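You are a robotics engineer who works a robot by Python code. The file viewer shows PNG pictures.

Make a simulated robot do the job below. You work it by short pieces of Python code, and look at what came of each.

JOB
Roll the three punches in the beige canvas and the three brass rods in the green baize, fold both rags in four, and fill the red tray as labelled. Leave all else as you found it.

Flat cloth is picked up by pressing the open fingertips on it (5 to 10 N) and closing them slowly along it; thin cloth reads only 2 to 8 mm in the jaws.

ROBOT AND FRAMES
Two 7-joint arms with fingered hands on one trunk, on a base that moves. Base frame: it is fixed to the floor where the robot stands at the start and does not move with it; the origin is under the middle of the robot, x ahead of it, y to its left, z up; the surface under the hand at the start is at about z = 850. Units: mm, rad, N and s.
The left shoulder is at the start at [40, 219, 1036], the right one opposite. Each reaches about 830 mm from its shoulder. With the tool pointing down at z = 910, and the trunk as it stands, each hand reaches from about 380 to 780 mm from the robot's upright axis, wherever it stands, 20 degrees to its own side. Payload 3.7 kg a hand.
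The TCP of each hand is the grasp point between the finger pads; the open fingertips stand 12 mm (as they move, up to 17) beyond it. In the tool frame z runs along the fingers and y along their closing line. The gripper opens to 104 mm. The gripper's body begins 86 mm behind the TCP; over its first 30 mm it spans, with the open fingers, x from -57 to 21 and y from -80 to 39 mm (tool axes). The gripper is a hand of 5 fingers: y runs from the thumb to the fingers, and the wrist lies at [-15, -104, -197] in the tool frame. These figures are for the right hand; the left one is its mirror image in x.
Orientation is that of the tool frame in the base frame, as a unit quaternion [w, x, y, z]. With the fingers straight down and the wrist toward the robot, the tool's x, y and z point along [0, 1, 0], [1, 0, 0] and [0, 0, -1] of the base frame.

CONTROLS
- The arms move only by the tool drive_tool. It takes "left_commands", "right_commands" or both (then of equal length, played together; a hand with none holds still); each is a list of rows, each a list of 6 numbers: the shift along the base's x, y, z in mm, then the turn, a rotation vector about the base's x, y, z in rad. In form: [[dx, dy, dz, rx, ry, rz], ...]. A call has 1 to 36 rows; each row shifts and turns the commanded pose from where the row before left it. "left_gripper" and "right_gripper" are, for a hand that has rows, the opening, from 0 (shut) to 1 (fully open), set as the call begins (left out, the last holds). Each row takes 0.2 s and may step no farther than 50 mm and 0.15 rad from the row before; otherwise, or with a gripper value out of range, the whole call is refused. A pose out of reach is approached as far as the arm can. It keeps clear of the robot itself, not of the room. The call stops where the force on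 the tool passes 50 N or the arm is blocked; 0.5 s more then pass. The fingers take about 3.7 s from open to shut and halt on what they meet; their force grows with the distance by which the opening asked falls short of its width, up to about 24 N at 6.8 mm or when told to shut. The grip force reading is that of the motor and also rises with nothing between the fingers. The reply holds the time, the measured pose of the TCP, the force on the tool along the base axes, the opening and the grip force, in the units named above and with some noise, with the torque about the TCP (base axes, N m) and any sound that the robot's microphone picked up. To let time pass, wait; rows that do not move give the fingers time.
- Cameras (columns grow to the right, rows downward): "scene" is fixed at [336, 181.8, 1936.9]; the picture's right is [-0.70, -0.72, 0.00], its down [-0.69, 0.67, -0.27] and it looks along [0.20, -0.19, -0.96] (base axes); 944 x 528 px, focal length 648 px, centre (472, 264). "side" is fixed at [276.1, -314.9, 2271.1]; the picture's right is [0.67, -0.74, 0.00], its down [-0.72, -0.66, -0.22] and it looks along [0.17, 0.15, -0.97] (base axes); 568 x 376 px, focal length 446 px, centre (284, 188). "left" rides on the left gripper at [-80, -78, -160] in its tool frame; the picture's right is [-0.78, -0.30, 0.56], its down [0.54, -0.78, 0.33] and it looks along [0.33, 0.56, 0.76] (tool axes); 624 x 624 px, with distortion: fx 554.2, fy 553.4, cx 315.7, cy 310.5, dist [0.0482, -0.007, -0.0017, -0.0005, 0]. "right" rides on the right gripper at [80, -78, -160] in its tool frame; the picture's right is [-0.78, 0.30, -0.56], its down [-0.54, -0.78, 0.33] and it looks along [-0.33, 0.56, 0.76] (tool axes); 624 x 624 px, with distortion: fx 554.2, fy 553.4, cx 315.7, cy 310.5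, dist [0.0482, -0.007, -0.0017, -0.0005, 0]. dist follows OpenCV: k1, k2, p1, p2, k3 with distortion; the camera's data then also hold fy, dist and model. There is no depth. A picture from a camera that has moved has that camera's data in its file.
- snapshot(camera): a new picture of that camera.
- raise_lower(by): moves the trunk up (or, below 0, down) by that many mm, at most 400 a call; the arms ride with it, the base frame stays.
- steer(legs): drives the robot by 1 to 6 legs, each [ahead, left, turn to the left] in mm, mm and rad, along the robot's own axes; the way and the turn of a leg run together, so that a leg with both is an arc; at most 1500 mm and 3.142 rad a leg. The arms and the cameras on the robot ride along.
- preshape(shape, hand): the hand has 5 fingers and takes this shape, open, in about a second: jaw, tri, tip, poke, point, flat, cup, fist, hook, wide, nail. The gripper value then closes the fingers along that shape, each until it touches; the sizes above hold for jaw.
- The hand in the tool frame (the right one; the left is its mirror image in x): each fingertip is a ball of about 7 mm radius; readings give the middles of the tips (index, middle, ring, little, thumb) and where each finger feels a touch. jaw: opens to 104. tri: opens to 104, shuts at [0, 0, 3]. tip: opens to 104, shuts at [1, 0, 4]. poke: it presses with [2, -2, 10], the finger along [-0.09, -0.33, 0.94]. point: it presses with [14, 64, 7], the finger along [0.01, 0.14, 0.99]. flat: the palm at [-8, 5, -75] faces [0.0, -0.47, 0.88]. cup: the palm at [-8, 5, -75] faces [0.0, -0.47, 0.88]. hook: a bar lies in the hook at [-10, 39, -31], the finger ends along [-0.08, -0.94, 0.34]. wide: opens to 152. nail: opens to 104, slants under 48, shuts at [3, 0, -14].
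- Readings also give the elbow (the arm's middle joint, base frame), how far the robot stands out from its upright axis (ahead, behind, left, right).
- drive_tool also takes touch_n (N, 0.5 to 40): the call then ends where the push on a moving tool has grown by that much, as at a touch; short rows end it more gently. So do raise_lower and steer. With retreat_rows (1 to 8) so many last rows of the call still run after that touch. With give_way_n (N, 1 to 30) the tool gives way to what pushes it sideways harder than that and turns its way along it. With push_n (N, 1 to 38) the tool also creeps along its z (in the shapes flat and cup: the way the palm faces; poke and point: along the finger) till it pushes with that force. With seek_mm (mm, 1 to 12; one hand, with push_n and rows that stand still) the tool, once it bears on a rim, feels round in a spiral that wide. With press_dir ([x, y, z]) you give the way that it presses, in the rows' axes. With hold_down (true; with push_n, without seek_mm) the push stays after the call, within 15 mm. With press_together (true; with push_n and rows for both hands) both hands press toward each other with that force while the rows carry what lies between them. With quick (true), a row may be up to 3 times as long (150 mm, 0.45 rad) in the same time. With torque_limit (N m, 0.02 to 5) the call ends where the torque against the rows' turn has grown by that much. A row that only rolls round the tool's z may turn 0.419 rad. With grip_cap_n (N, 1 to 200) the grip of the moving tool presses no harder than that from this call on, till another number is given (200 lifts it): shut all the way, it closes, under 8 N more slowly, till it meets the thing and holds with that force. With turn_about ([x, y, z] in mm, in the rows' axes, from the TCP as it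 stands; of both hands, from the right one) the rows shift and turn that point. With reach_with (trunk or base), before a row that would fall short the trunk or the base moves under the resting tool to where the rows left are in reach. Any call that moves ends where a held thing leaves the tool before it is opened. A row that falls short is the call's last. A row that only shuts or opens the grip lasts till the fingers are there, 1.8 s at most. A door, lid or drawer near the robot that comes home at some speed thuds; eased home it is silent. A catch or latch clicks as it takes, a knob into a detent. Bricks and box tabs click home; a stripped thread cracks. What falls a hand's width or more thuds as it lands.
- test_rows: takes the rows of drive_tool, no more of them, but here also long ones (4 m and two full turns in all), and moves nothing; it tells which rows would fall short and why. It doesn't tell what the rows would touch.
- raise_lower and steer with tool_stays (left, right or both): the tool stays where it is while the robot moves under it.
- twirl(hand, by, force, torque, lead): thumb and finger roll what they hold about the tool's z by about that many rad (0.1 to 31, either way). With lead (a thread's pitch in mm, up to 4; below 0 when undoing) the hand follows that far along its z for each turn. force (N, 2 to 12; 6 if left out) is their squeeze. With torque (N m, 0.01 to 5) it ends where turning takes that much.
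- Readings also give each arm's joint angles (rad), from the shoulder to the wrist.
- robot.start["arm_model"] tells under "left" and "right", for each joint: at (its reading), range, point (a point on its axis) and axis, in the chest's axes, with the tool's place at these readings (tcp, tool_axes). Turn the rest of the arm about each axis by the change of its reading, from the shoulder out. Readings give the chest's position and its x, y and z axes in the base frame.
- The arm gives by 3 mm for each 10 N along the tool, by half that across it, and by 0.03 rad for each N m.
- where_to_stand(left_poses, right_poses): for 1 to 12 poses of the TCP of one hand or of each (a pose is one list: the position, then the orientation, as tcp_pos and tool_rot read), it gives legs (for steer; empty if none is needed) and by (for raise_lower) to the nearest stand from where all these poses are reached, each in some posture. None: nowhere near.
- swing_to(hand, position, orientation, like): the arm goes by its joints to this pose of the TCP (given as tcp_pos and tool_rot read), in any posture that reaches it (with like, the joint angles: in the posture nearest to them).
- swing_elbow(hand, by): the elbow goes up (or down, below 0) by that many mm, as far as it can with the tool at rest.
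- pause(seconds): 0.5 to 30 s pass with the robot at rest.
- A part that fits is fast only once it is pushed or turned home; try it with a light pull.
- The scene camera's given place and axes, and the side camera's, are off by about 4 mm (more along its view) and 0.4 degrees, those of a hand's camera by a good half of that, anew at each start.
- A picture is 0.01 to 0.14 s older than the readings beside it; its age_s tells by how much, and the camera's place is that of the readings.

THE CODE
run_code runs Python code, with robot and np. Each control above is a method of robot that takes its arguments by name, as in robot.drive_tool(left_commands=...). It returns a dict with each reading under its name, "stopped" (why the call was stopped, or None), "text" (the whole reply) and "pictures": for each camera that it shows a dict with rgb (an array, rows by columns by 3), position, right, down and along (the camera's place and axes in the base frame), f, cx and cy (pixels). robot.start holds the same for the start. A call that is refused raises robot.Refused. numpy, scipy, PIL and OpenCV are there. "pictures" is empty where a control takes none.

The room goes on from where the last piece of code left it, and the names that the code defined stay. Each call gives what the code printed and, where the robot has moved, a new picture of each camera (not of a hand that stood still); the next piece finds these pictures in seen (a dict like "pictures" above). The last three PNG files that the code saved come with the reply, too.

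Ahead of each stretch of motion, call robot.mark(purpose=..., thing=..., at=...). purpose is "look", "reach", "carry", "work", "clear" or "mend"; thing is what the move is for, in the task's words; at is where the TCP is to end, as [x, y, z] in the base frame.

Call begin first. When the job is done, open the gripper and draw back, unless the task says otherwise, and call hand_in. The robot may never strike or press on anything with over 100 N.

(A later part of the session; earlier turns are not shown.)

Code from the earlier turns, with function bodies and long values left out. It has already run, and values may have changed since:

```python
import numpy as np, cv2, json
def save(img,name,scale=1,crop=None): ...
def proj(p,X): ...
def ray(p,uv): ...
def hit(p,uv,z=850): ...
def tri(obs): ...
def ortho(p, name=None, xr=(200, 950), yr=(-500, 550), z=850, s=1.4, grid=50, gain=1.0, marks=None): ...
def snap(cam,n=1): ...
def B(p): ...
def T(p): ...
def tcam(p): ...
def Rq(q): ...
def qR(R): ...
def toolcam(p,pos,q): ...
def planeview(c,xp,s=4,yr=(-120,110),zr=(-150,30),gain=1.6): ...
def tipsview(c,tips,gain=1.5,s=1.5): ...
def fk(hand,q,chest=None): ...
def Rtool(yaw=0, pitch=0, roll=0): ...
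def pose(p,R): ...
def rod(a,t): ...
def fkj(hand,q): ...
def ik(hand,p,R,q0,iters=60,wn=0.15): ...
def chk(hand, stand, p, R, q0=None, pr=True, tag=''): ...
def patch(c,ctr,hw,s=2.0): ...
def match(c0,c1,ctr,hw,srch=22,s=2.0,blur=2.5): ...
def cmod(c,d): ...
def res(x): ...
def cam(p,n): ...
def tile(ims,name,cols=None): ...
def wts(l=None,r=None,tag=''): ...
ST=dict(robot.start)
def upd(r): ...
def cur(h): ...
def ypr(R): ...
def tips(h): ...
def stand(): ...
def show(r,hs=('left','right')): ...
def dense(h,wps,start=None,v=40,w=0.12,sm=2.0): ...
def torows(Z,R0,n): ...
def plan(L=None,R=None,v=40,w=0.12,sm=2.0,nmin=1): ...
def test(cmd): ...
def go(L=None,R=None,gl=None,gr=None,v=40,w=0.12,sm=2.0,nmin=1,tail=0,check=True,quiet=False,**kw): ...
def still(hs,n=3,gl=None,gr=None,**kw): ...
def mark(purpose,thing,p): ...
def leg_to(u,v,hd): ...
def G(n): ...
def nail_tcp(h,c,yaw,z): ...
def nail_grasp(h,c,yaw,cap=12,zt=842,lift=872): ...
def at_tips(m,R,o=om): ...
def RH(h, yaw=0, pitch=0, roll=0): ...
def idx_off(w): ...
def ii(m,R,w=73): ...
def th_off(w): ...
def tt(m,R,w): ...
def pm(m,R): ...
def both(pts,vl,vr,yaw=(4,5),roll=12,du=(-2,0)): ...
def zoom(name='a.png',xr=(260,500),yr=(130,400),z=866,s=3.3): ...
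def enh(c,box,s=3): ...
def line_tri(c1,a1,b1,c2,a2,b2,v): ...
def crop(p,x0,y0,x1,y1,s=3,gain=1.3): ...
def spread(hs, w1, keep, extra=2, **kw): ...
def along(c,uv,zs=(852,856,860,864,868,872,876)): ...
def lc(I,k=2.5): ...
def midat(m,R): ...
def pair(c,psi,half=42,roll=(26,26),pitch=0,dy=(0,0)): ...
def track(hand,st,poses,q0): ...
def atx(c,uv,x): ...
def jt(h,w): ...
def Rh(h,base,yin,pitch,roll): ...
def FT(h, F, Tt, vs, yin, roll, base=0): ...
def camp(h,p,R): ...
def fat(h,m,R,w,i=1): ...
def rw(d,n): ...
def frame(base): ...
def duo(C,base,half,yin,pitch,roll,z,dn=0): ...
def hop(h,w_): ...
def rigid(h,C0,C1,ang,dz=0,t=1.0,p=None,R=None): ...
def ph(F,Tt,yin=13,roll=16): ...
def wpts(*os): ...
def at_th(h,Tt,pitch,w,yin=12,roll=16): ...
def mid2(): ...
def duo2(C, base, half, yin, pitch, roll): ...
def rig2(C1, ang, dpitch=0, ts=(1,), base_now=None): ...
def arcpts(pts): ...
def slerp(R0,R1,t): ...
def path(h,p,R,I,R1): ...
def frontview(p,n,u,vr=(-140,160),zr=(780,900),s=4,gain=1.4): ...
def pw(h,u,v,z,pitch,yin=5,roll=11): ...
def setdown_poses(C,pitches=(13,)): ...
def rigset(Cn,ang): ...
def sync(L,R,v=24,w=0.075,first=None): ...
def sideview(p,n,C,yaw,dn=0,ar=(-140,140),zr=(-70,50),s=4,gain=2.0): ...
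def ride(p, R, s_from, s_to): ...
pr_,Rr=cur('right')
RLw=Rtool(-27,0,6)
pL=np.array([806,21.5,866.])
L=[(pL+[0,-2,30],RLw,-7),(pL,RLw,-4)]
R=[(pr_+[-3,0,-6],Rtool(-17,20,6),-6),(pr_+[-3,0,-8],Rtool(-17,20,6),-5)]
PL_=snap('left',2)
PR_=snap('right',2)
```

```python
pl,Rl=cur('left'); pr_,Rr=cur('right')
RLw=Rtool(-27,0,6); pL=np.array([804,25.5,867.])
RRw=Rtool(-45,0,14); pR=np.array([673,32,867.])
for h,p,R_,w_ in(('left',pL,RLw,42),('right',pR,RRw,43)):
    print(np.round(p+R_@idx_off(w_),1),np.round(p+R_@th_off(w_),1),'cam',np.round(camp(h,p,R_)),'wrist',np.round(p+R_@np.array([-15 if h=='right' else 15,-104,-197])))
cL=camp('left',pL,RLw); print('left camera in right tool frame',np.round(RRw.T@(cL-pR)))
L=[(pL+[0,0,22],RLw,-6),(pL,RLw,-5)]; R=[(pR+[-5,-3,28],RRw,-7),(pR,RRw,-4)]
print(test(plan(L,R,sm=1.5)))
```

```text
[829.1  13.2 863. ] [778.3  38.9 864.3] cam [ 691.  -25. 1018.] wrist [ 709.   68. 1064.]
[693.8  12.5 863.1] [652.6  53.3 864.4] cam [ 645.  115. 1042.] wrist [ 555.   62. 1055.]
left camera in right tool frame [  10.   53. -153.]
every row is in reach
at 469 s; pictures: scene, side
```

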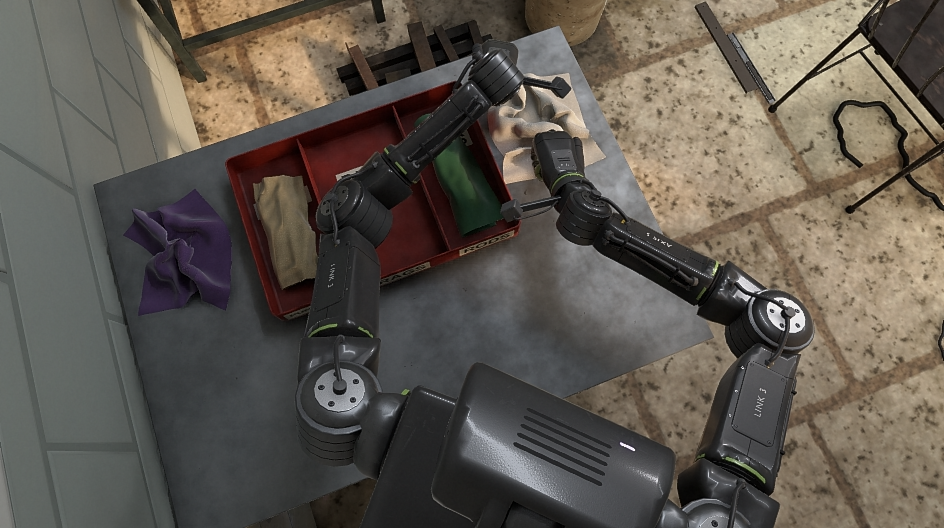

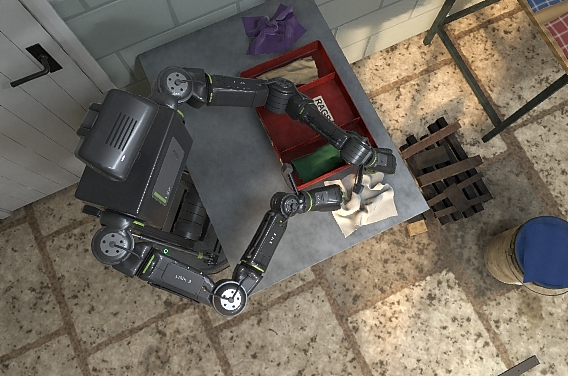

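```python
RRw=Rtool(-36,16,14)
tR=tt([654,51,863.5],RRw,43)
print('index',np.round(tR[0]+RRw@idx_off(43)),'cam',np.round(camp('right',*tR)))
mark('mend','white rag',(pL+tR[0])/2)
L=[(pL+[0,0,22],RLw,-6),(pL-[0,0,1.5],RLw,-5)]; R=[(tR[0]+[-3,-5,26],RRw,-7),(tR[0],RRw,-4)]
r=go(L,R,gl=42/104,gr=43/104,sm=1.5)
for h in('left','right'): print(np.round(tips(h)[[0,4]],1))
PL_=snap('left',2); PR_=snap('right',2)
tile([ortho(cam(p,n),None,xr=xr,yr=(-30,90),z=852,s=6,grid=10,gain=1.0,marks=tips(n)[[0,4]]) for p,n,xr in((PL_,'left',(750,870)),(PR_,'right',(610,730)))],'a.png',2)
```

```text
index [700.  18. 878.] cam [ 599.  138. 1020.]
t 472.4 stopped None stand [ 159.  294.  -42. 1159.] {"left joints allow a turn about the tool's z of": [1.396, -1.047], "right joints allow a turn about the tool's z of": [1.047, -1.047]}
  left [805.3  26.  865.4] ypr [-27.1   0.1   6.1] F [0.  0.4 0. ] M [-0.04  0.03 -0.05] w 41.6 gf 0.0 el [ 605.  341. 1017.] q [ 1.02  0.41 -0.86  1.21  0.4  -1.38  0.76]
  right [676.   34.5 873.8] ypr [-36.1  16.   13.9] F [-0.4 -0.5  0.6] M [0.05 0.02 0.07] w 39.2 gf 0.0 el [ 268.  -86. 1036.] q [ 1.16  0.03 -1.49  1.42  0.28 -1.14  1.53]
[[829.4  13.7 861.2]
 [779.4  39.  862.6]]
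[[699.5  18.5 878.5]
 [654.4  51.5 863.6]]
at 472 s; pictures: scene, right, left, side, a.png
```

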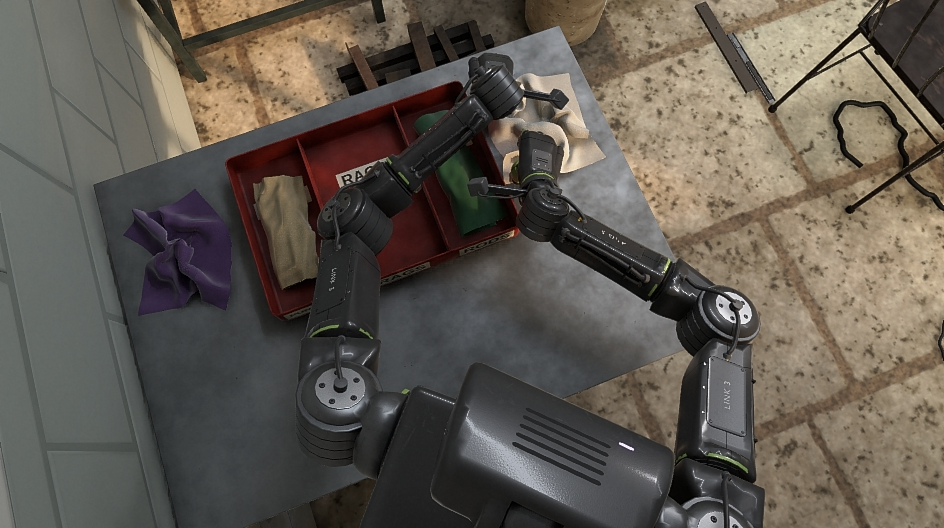

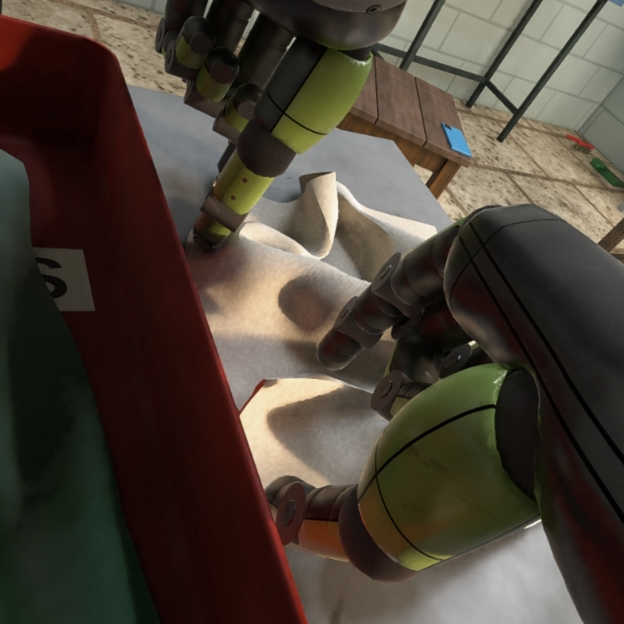

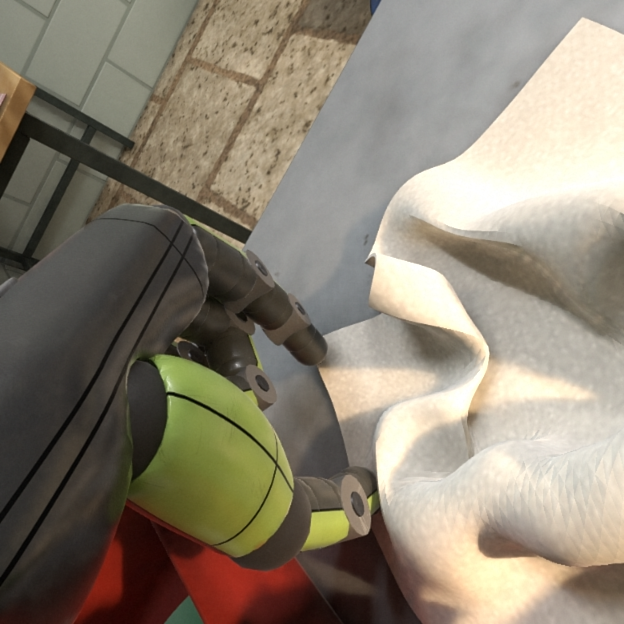

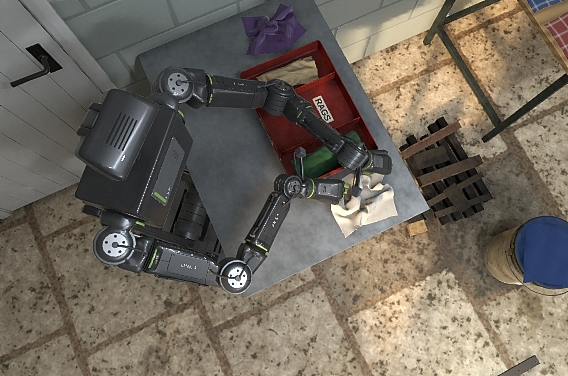

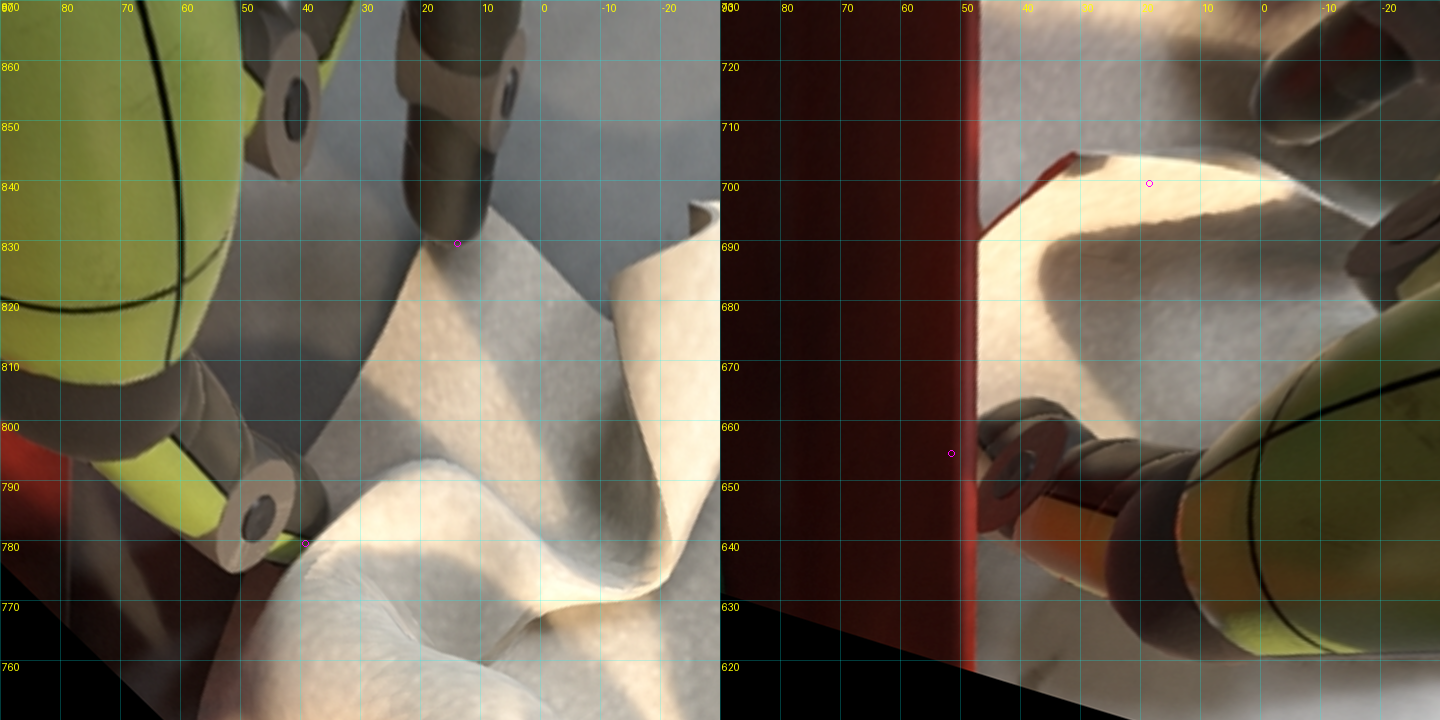

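```python
r=upd(robot.drive_tool(left_commands=rw([-2.5,-3,-1],2)+rw([0,0,-1.5],1)+rw([0,0,0],2),right_commands=rw([0,0,-2],2)+rw([0,0,-1.5],1)+rw([0,0,0],2),push_n=7,press_dir=[0,0,-1])); show(r)
for h in('left','right'): print(np.round(tips(h)[[0,4]],1))
r=upd(robot.drive_tool(left_commands=rw([0,0,0],11),push_n=8,press_dir=[0,0,-1],left_gripper=0,grip_cap_n=15)); show(r)
for h in('left','right'): print(np.round(tips(h)[[0,4]],1))
PR_=snap('right',2); PL_=snap('left',2)
tile([crop(PL_,250,280,490,520,3.5,1.2),crop(PR_,140,140,380,380,3.5,1.2)],'b.png')
```

```text
t 473.9 stopped None stand [ 159.  294.  -42. 1160.] {'left_mean force': [0.9, 0.54, 8.93], 'left_touch': [None, None, None, None, [-2.7, -33.1, 11.7]], 'right_mean force': [-1.86, -0.22, 7.34], 'right_touch': [None, None, None, None, [-5.0, -30.1, 11.2]], "left joints allow a turn about the tool's z of": [1.396, -1.047], "right joints allow a turn about the tool's z of": [1.047, -1.222]}
  left [803.   22.7 861.9] ypr [-27.1   0.3   5.9] F [0.6 0.8 9.9] M [ 0.05  0.23 -0.04] w 41.6 gf 0.0 el [ 603.  338. 1015.] q [ 1.02  0.4  -0.86  1.19  0.39 -1.36  0.76]
  right [676.   35.5 868.4] ypr [-36.   15.9  14. ] F [-1.  -1.2  6.9] M [0.14 0.18 0.1 ] w 41.6 gf 0.1 el [ 268.  -84. 1032.] q [ 1.15  0.03 -1.5   1.4   0.27 -1.12  1.53]
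[[827.1  10.3 857.8]
 [778.2  36.7 859.1]]
[[699.5  19.5 873.1]
 [654.4  50.7 859.4]]
t 478.2 stopped None stand [ 159.  294.  -42. 1160.] {'left_mean force': [-0.09, 0.6, 8.14], 'left_touch': [None, None, None, None, [-3.2, -14.1, 12.8]], 'right_mean force': [-0.02, -2.16, 7.88], 'right_touch': [None, None, None, None, [-5.5, -32.2, 11.0]], "left joints allow a turn about the tool's z of": [1.396, -1.047]}
  left [802.3  22.2 862.4] ypr [-27.1   0.3   5.9] F [-0.4  0.6  8.1] M [-0.03  0.08 -0.04] w 0.0 gf 14.9 el [ 603.  338. 1015.] q [ 1.02  0.4  -0.86  1.2   0.39 -1.37  0.76]
  right [676.4  35.2 869. ] ypr [-36.1  16.   14. ] F [ 0.7 -2.   8. ] M [0.14 0.16 0.09] w 42.3 gf 0.1 el [ 268.  -84. 1033.] q [ 1.15  0.03 -1.49  1.4   0.27 -1.12  1.53]
[[806.4  20.  858.8]
 [793.5  27.5 858. ]]
[[699.9  19.2 873.7]
 [654.5  52.1 857.7]]
at 478 s; pictures: scene, right, left, side, b.png
```

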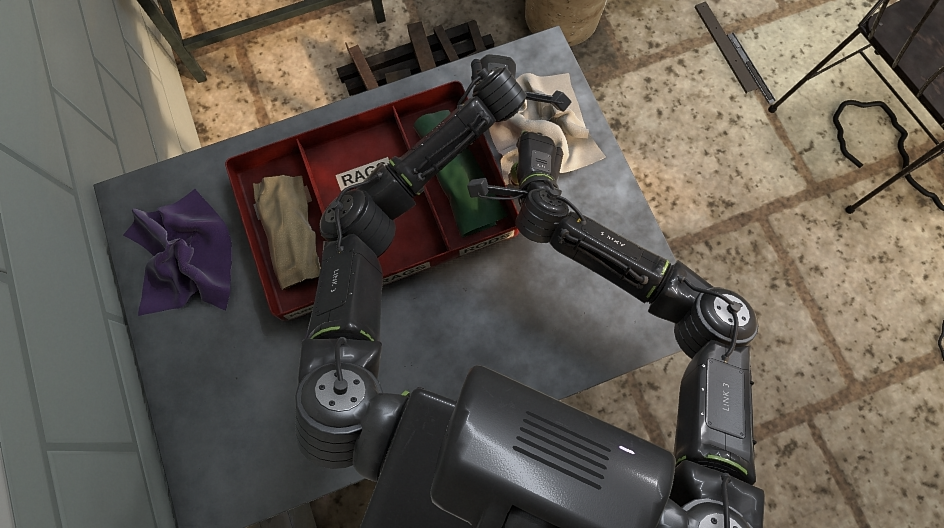

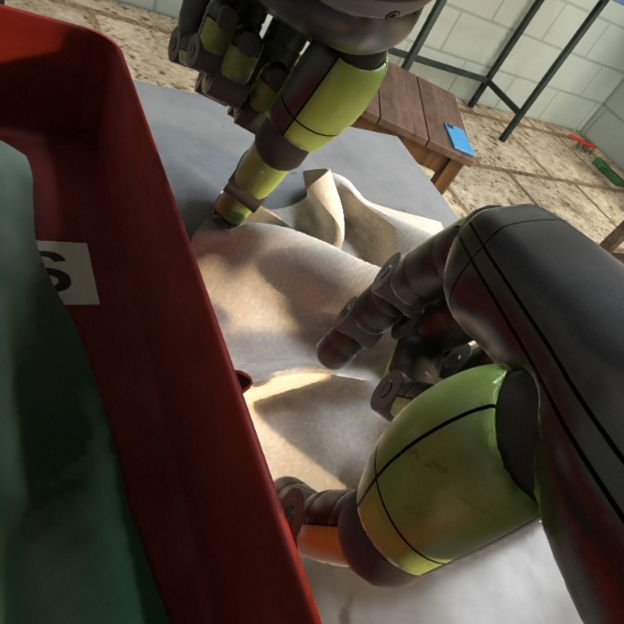

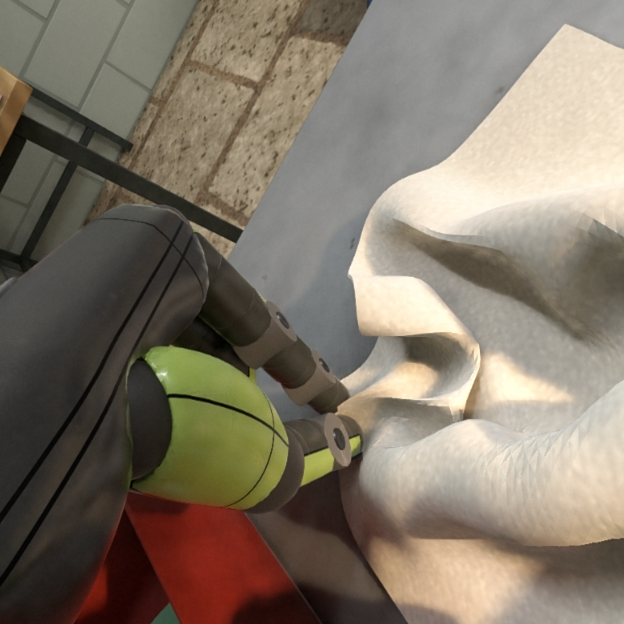

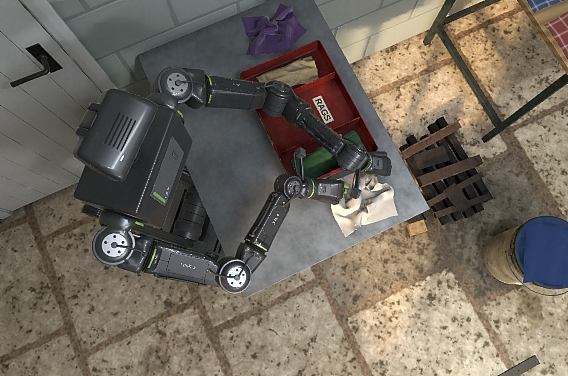

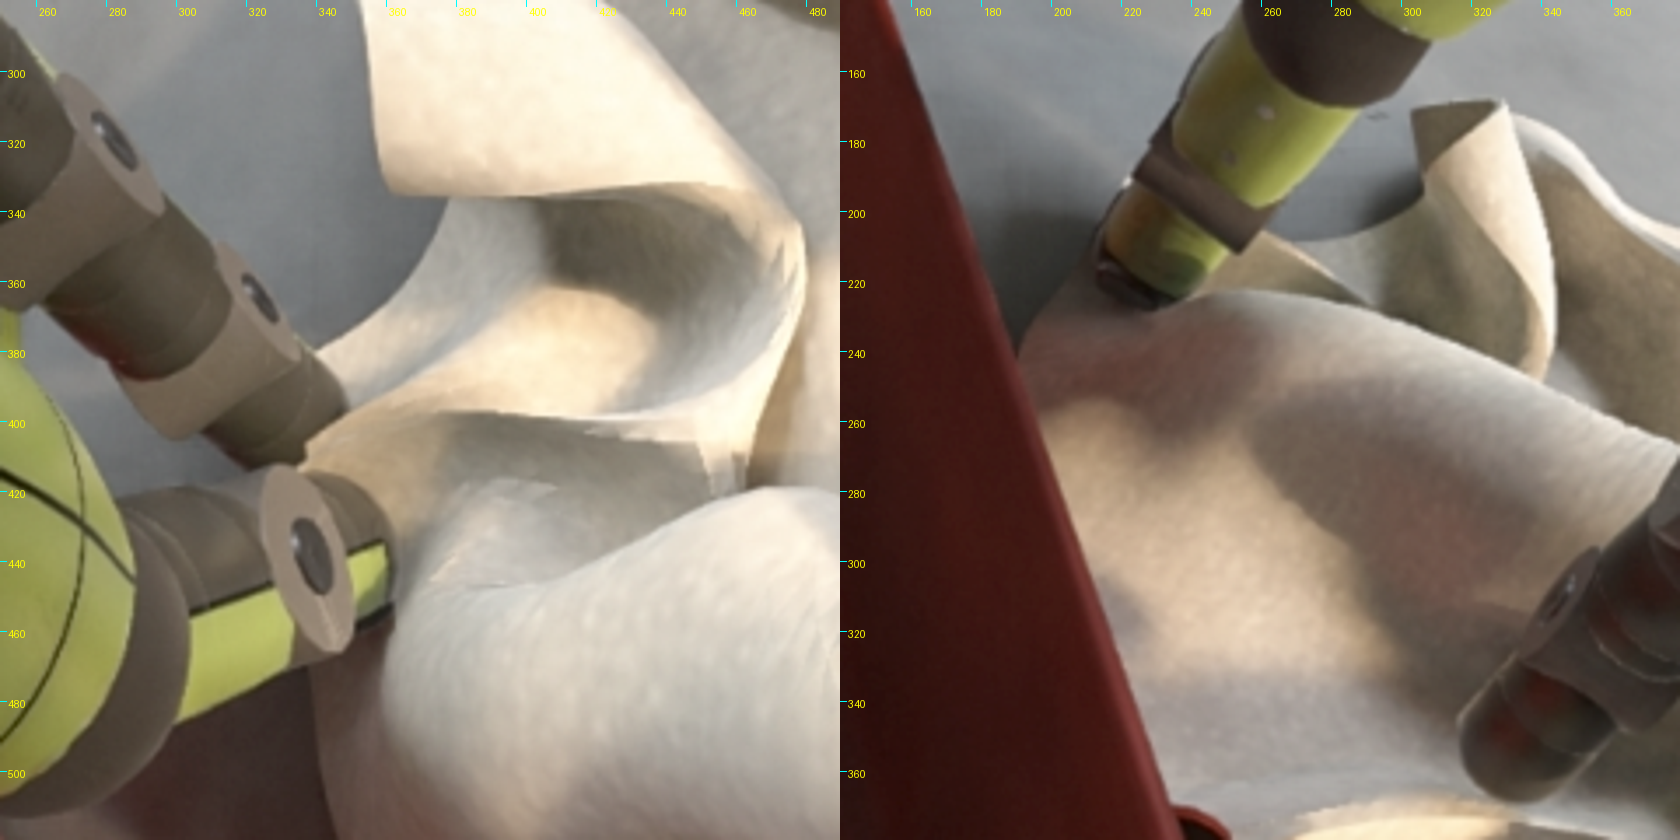

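```python
mark('work','white rag',[720,20,875])
r=upd(robot.drive_tool(left_commands=rw([0,0,12],3)+rw([6,-4,14],3),right_commands=rw([-14,-6,0],3)+rw([-22,-9,0],3))); show(r)
for h in('left','right'): print(np.round(tips(h)[[0,4]],1))
PR_=snap('right',2); PL_=snap('left',2)
tile([crop(PL_,250,280,490,520,3.5,1.2),crop(PR_,140,100,380,340,3.5,1.2)],'b.png')
```

```text
t 479.9 stopped None stand [ 159.  294.  -42. 1160.] {'right_touch': [None, None, None, None, [-5.6, -32.0, 11.1]], "left joints allow a turn about the tool's z of": [1.396, -1.047], "right joints allow a turn about the tool's z of": [1.396, -2.443]}
  left [808.   19.9 882.8] ypr [-27.   -0.1   6. ] F [-0.9  0.4 -0.5] M [-0.04  0.06 -0.04] w 0.0 gf 7.3 el [ 607.  332. 1026.] q [ 1.06  0.39 -0.84  1.18  0.41 -1.4   0.73]
  right [642.2  21.5 869. ] ypr [-36.2  16.   14.4] F [2.1 1.1 6.5] M [ 0.15  0.08 -0.03] w 42.3 gf 0.0 el [ 240. -109. 1026.] q [ 1.13  0.15 -1.48  1.58  0.24 -1.18  1.55]
[[808.   16.2 878.3]
 [798.5  25.2 878.5]]
[[665.6   5.5 873.7]
 [620.3  38.5 857.7]]
at 480 s; pictures: scene, right, left, side, b.png
```

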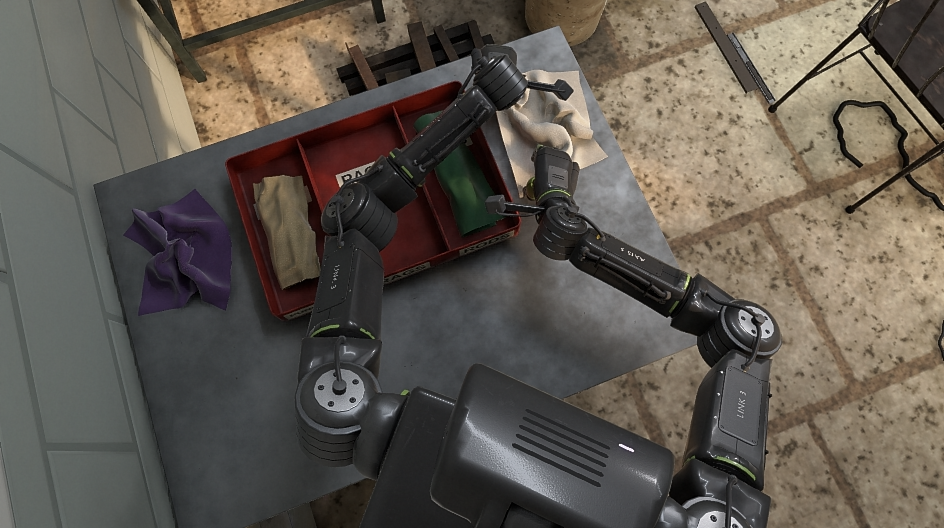

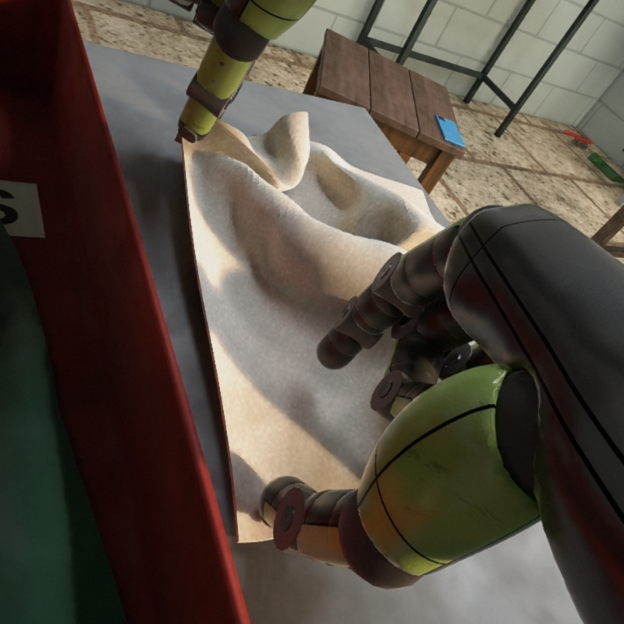

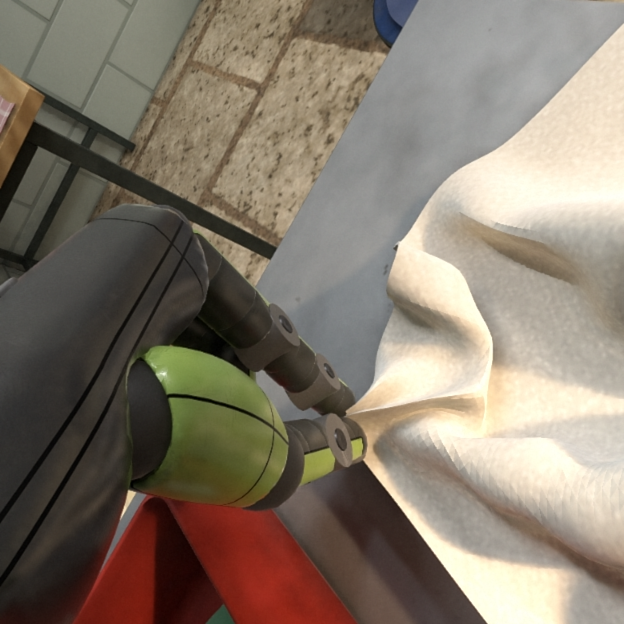

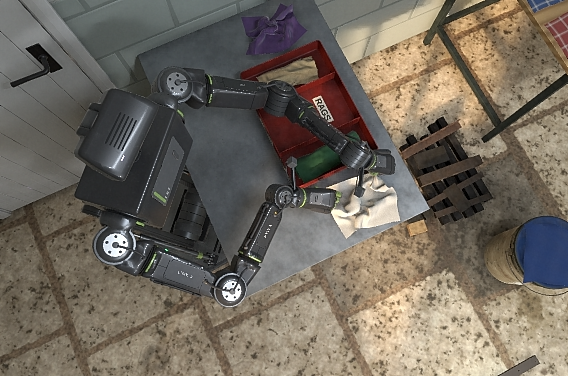

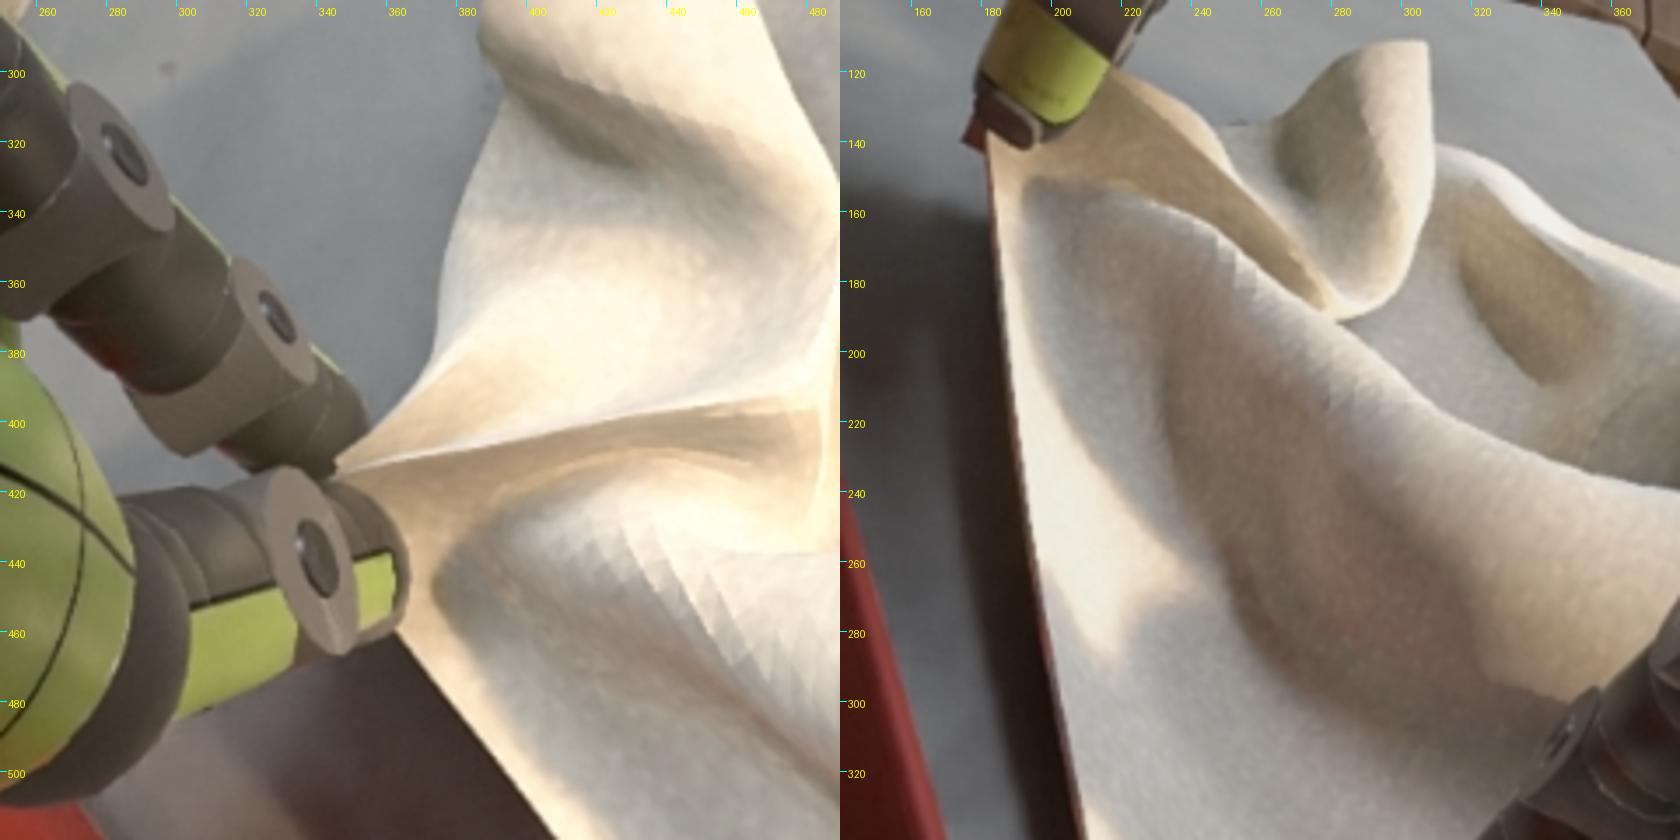

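```python
pl,Rl=cur('left')
RR4=Rtool(-38,0,10)
mark('reach','white rag',[650,14,862])
r=go(L=[(pl+[-12,0,-6],Rl)],R=[tt([620.3,38.5,859.5],RR4,42)],v=5,w=0.06,sm=1.2,quiet=True)
print(np.round(tips('right')[[0,4]],1),T(ST['right_force']))
d_=np.array([np.cos(np.radians(-38)),np.sin(np.radians(-38)),0])
r=upd(robot.drive_tool(right_commands=rw([0,0,0],2),push_n=8,press_dir=[0,0,-1]))
print(np.round(tips('right')[[0,4]],1))
r=upd(robot.drive_tool(right_commands=rw(13*d_,8)+rw([0,0,0],2),push_n=8,press_dir=[0,0,-1],right_gripper=0,grip_cap_n=15)); show(r)
for h in('left','right'): print(np.round(tips(h)[[0,4]],1))
PR_=snap('right',2); PL_=snap('left',2)
tile([crop(PL_,250,280,490,520,3.5,1.2),crop(PR_,150,280,390,520,3.5,1.2)],'b.png')
```

```text
[[664.6   2.1 858.2]
 [615.4  37.5 858. ]] [-0.2910338  -0.87481388  6.6       ]
[[657.3   9.3 857.6]
 [624.8  34.2 857.5]]
t 484.9 stopped None stand [ 159.  294.  -42. 1160.] {'left_mean force': [0.38, 0.08, -0.26], 'right_mean force': [-1.41, 1.35, 7.81], "right joints allow a turn about the tool's z of": [0.873, -1.745]}
  left [796.6  20.  877. ] ypr [-27.   0.   6.] F [ 0.3  0.2 -0.2] M [-0.03  0.04 -0.05] w 0.0 gf 6.7 el [ 604.  335. 1020.] q [ 1.03  0.4  -0.85  1.22  0.39 -1.42  0.76]
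  right [651.1  11.5 858. ] ypr [-37.6   0.    9.7] F [-1.7  0.6  7.7] M [0.11 0.   0.06] w 10.8 gf 15.2 el [ 272.  -90. 1051.] q [ 1.21  0.03 -1.43  1.31  0.62 -1.23  1.32]
[[796.6  16.3 872.5]
 [787.1  25.3 872.7]]
[[657.5  13.1 857.4]
 [648.1  15.7 858.7]]
at 485 s; pictures: scene, right, left, side, b.png
```

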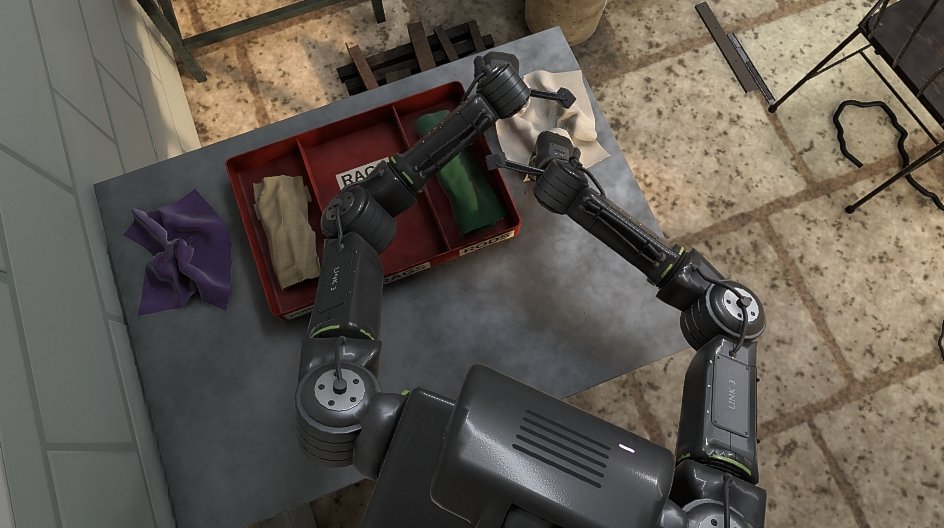

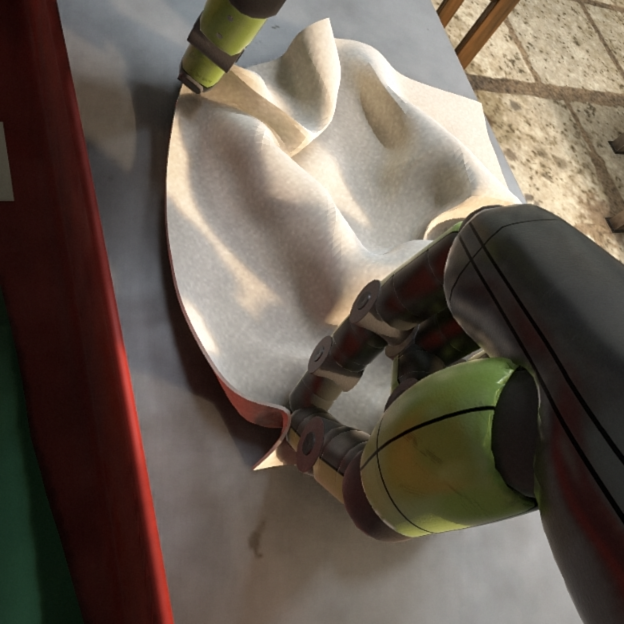

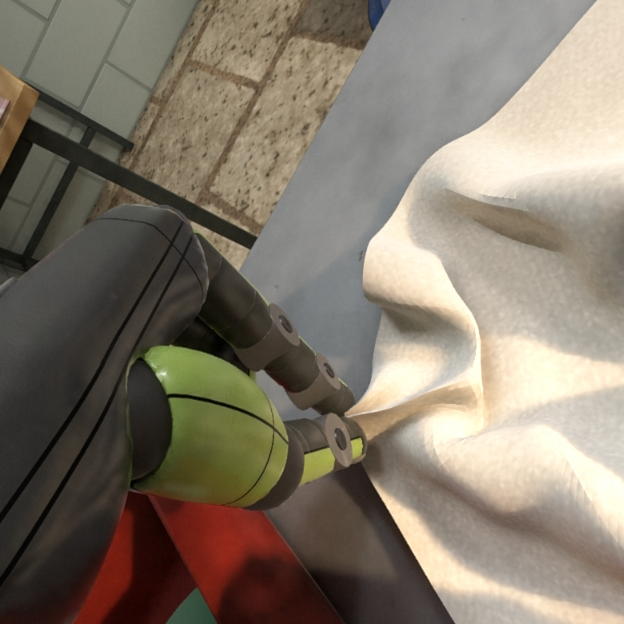

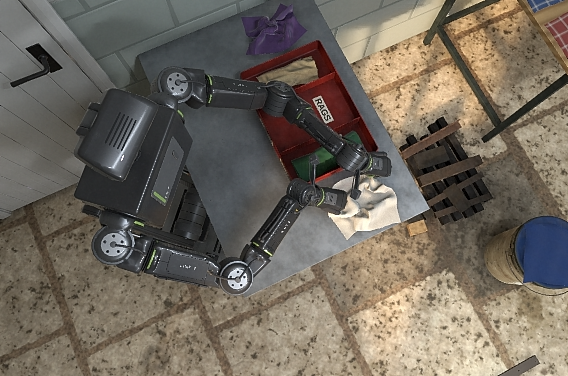

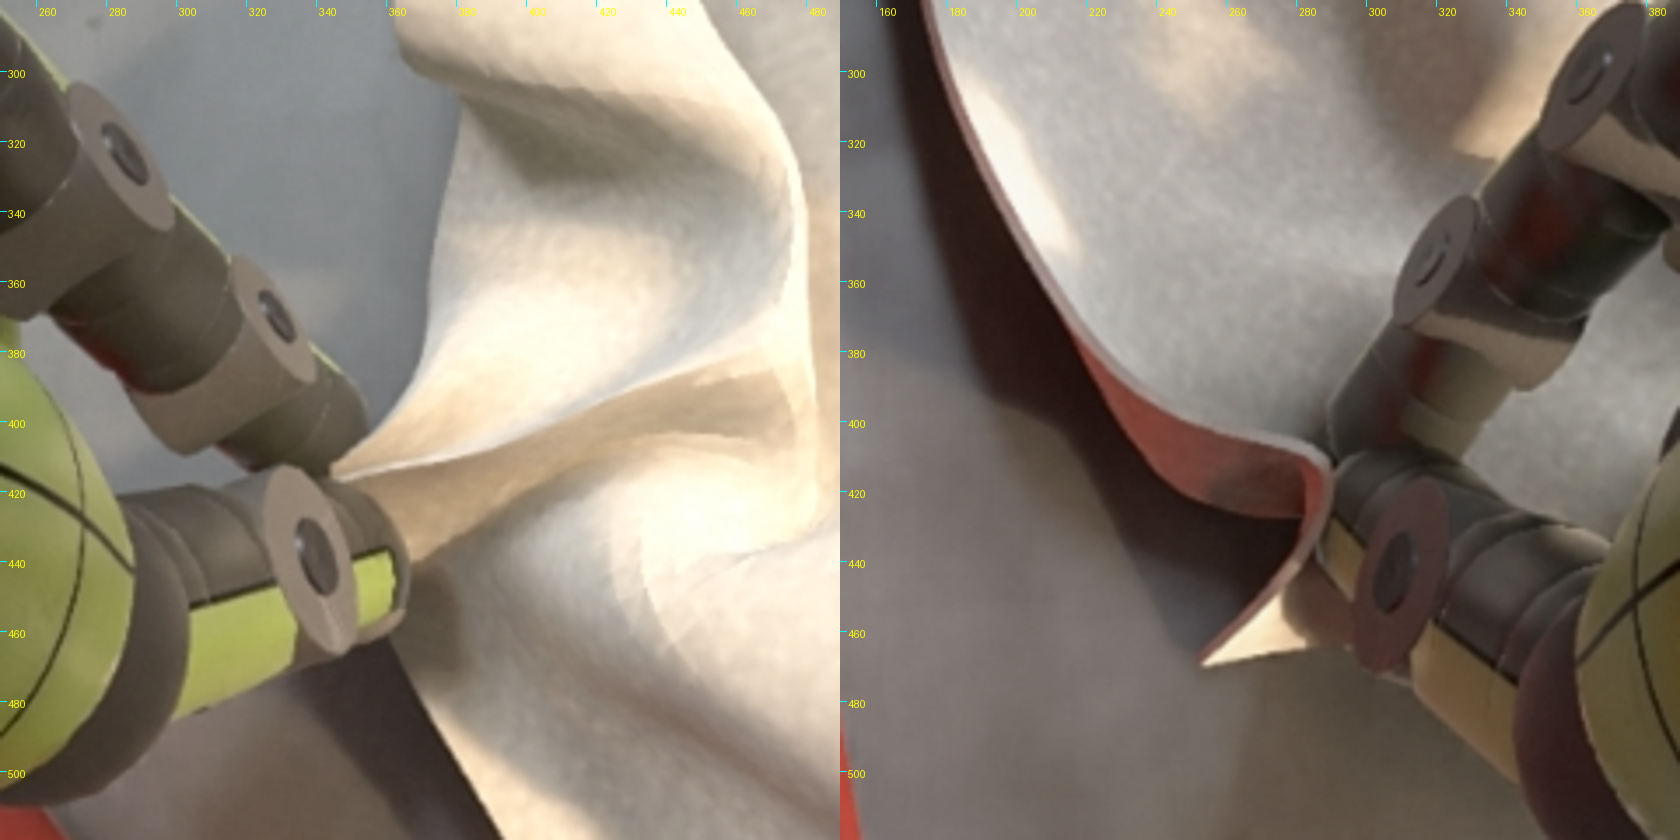

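```python
mark('carry','white rag',[720,0,1100])
r=upd(robot.drive_tool(left_commands=rw([0,0,10],3)+rw([3,0,8],2),right_commands=rw([0,0,16],3)+rw([-4,0,20],2),left_gripper=0,right_gripper=0)); show(r)
for h in('left','right'): print(np.round(tips(h)[[0,4]],1),ST[h+'_fingertips'][0],ST[h+'_fingertips'][4])
PR_=snap('right',2); PL_=snap('left',2)
tile([crop(PL_,250,280,490,520,3.5,1.2),crop(PR_,150,280,390,520,3.5,1.2)],'b.png')
```

```text
t 486.2 stopped stopped in row 5 (right hand): the held thing left the tool; the commanded pose is now the measured one stand [ 159.  294.  -42. 1160.] {"left joints allow a turn about the tool's z of": [1.396, -1.047], "right joints allow a turn about the tool's z of": [0.873, -1.745], 'stopped in row 5 (right hand)': 'the held thing left the tool; the commanded pose is now the measured one'}
  left [798.2  20.  891.9] ypr [-27.   -0.    6.1] F [ 0.2  0.4 -0.6] M [-0.06 -0.01 -0.04] w 0.0 gf 6.4 el [ 607.  334. 1026.] q [ 1.05  0.4  -0.84  1.24  0.4  -1.45  0.75]
  right [648.1  10.9 882. ] ypr [-37.7   0.    9.4] F [-0.6 -0.4  0. ] M [ 0.03 -0.08  0.04] w 0.0 gf 2.1 el [ 273.  -95. 1061.] q [ 1.24  0.04 -1.4   1.35  0.65 -1.28  1.31]
[[798.3  16.3 887.4]
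 [788.7  25.3 887.6]] [-3.7, 1.7, 4.1] [0.0, -10.9, 4.3]
[[653.4   8.8 878.1]
 [642.1  16.3 879. ]] [0.9, 5.4, 4.1] [0.1, -8.1, 3.1]
at 486 s; pictures: scene, right, left, side, b.png
```

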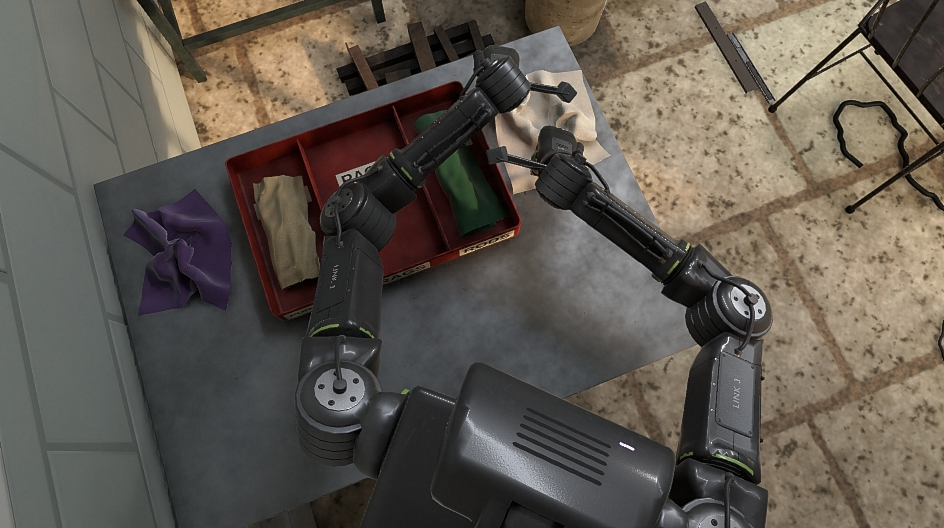

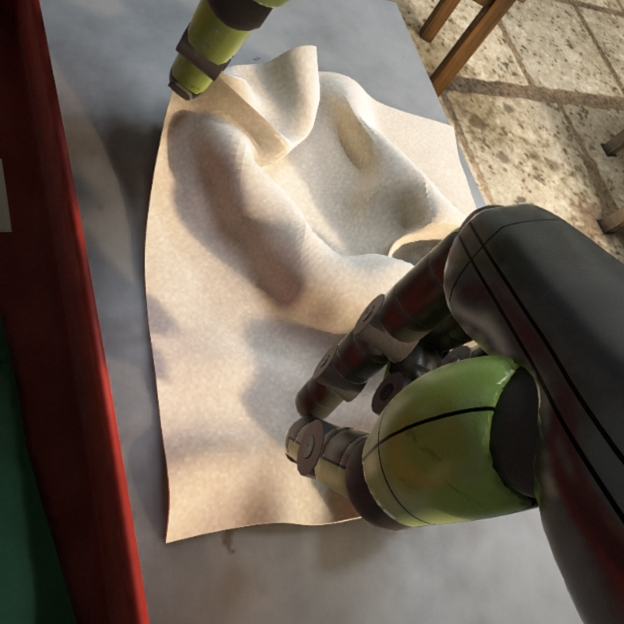

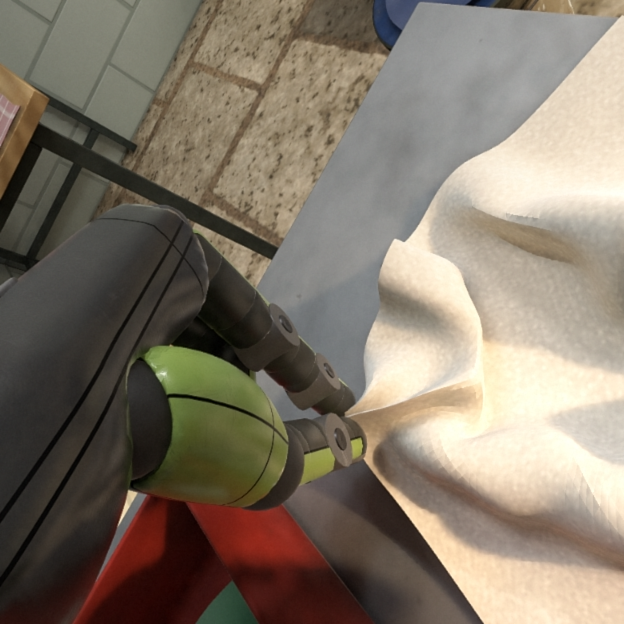

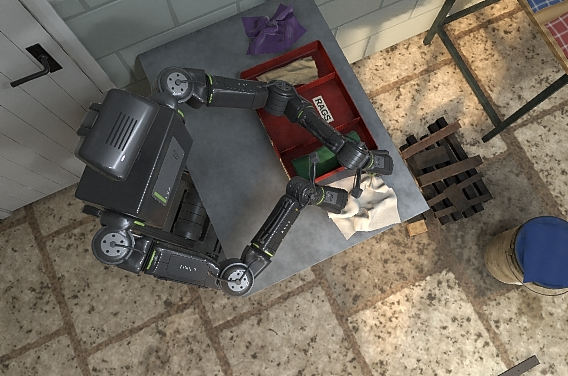

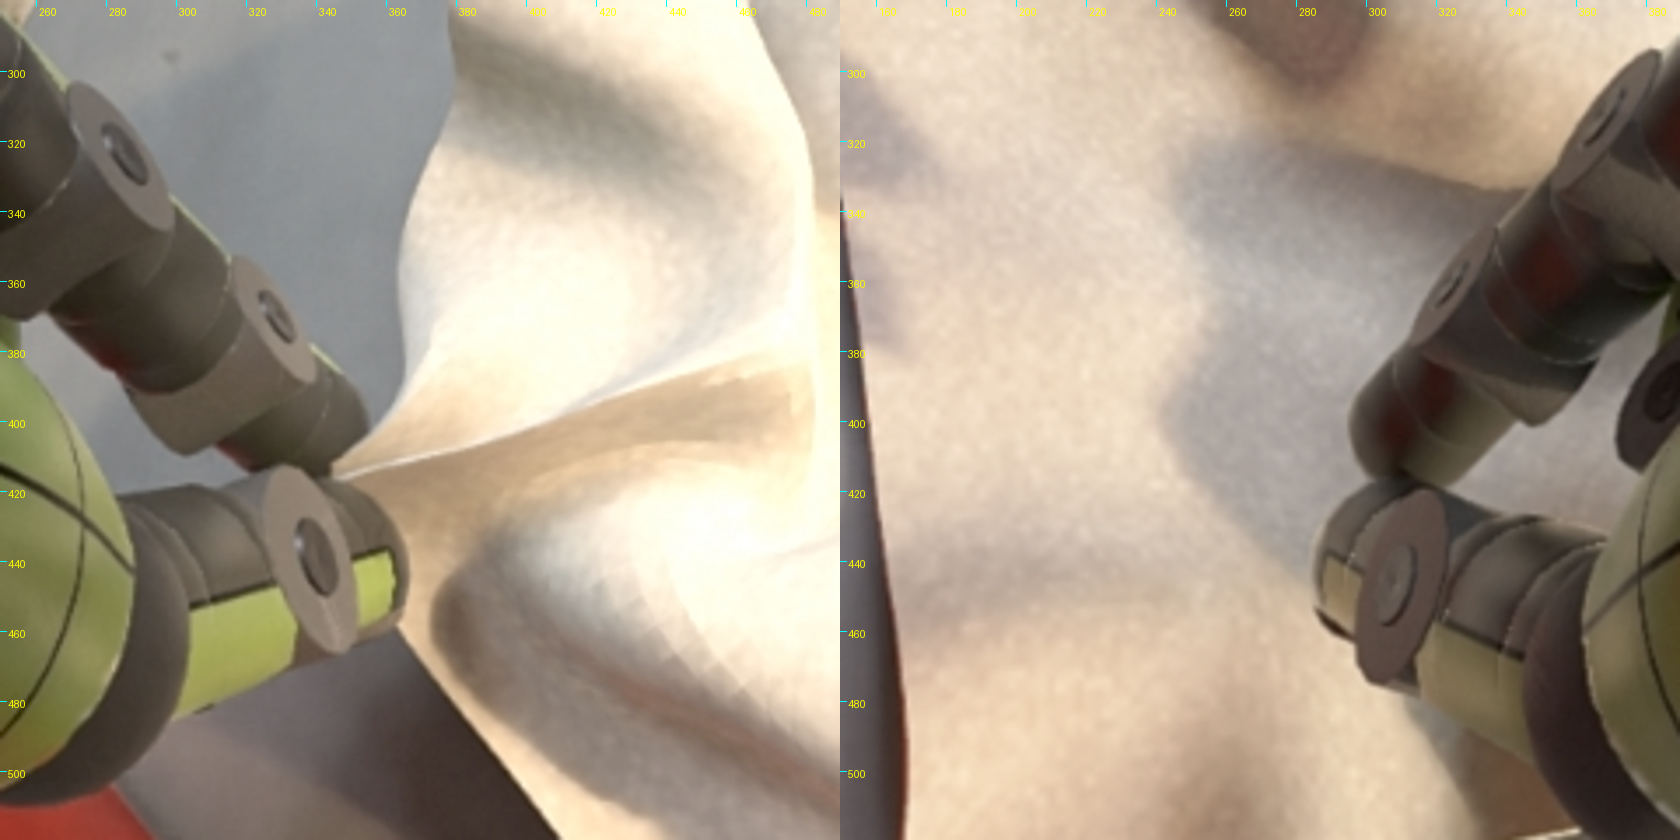

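```python
PR_=snap('right',2)
tile([ortho(cam(p,n),None,xr=(580,820),yr=(-90,90),z=852,s=4,grid=10,gain=0.9) for p,n in((PR_,'right'),(snap('scene',3),'scene'))],'a.png',2)
```

```text
at 486 s; pictures: a.png
```

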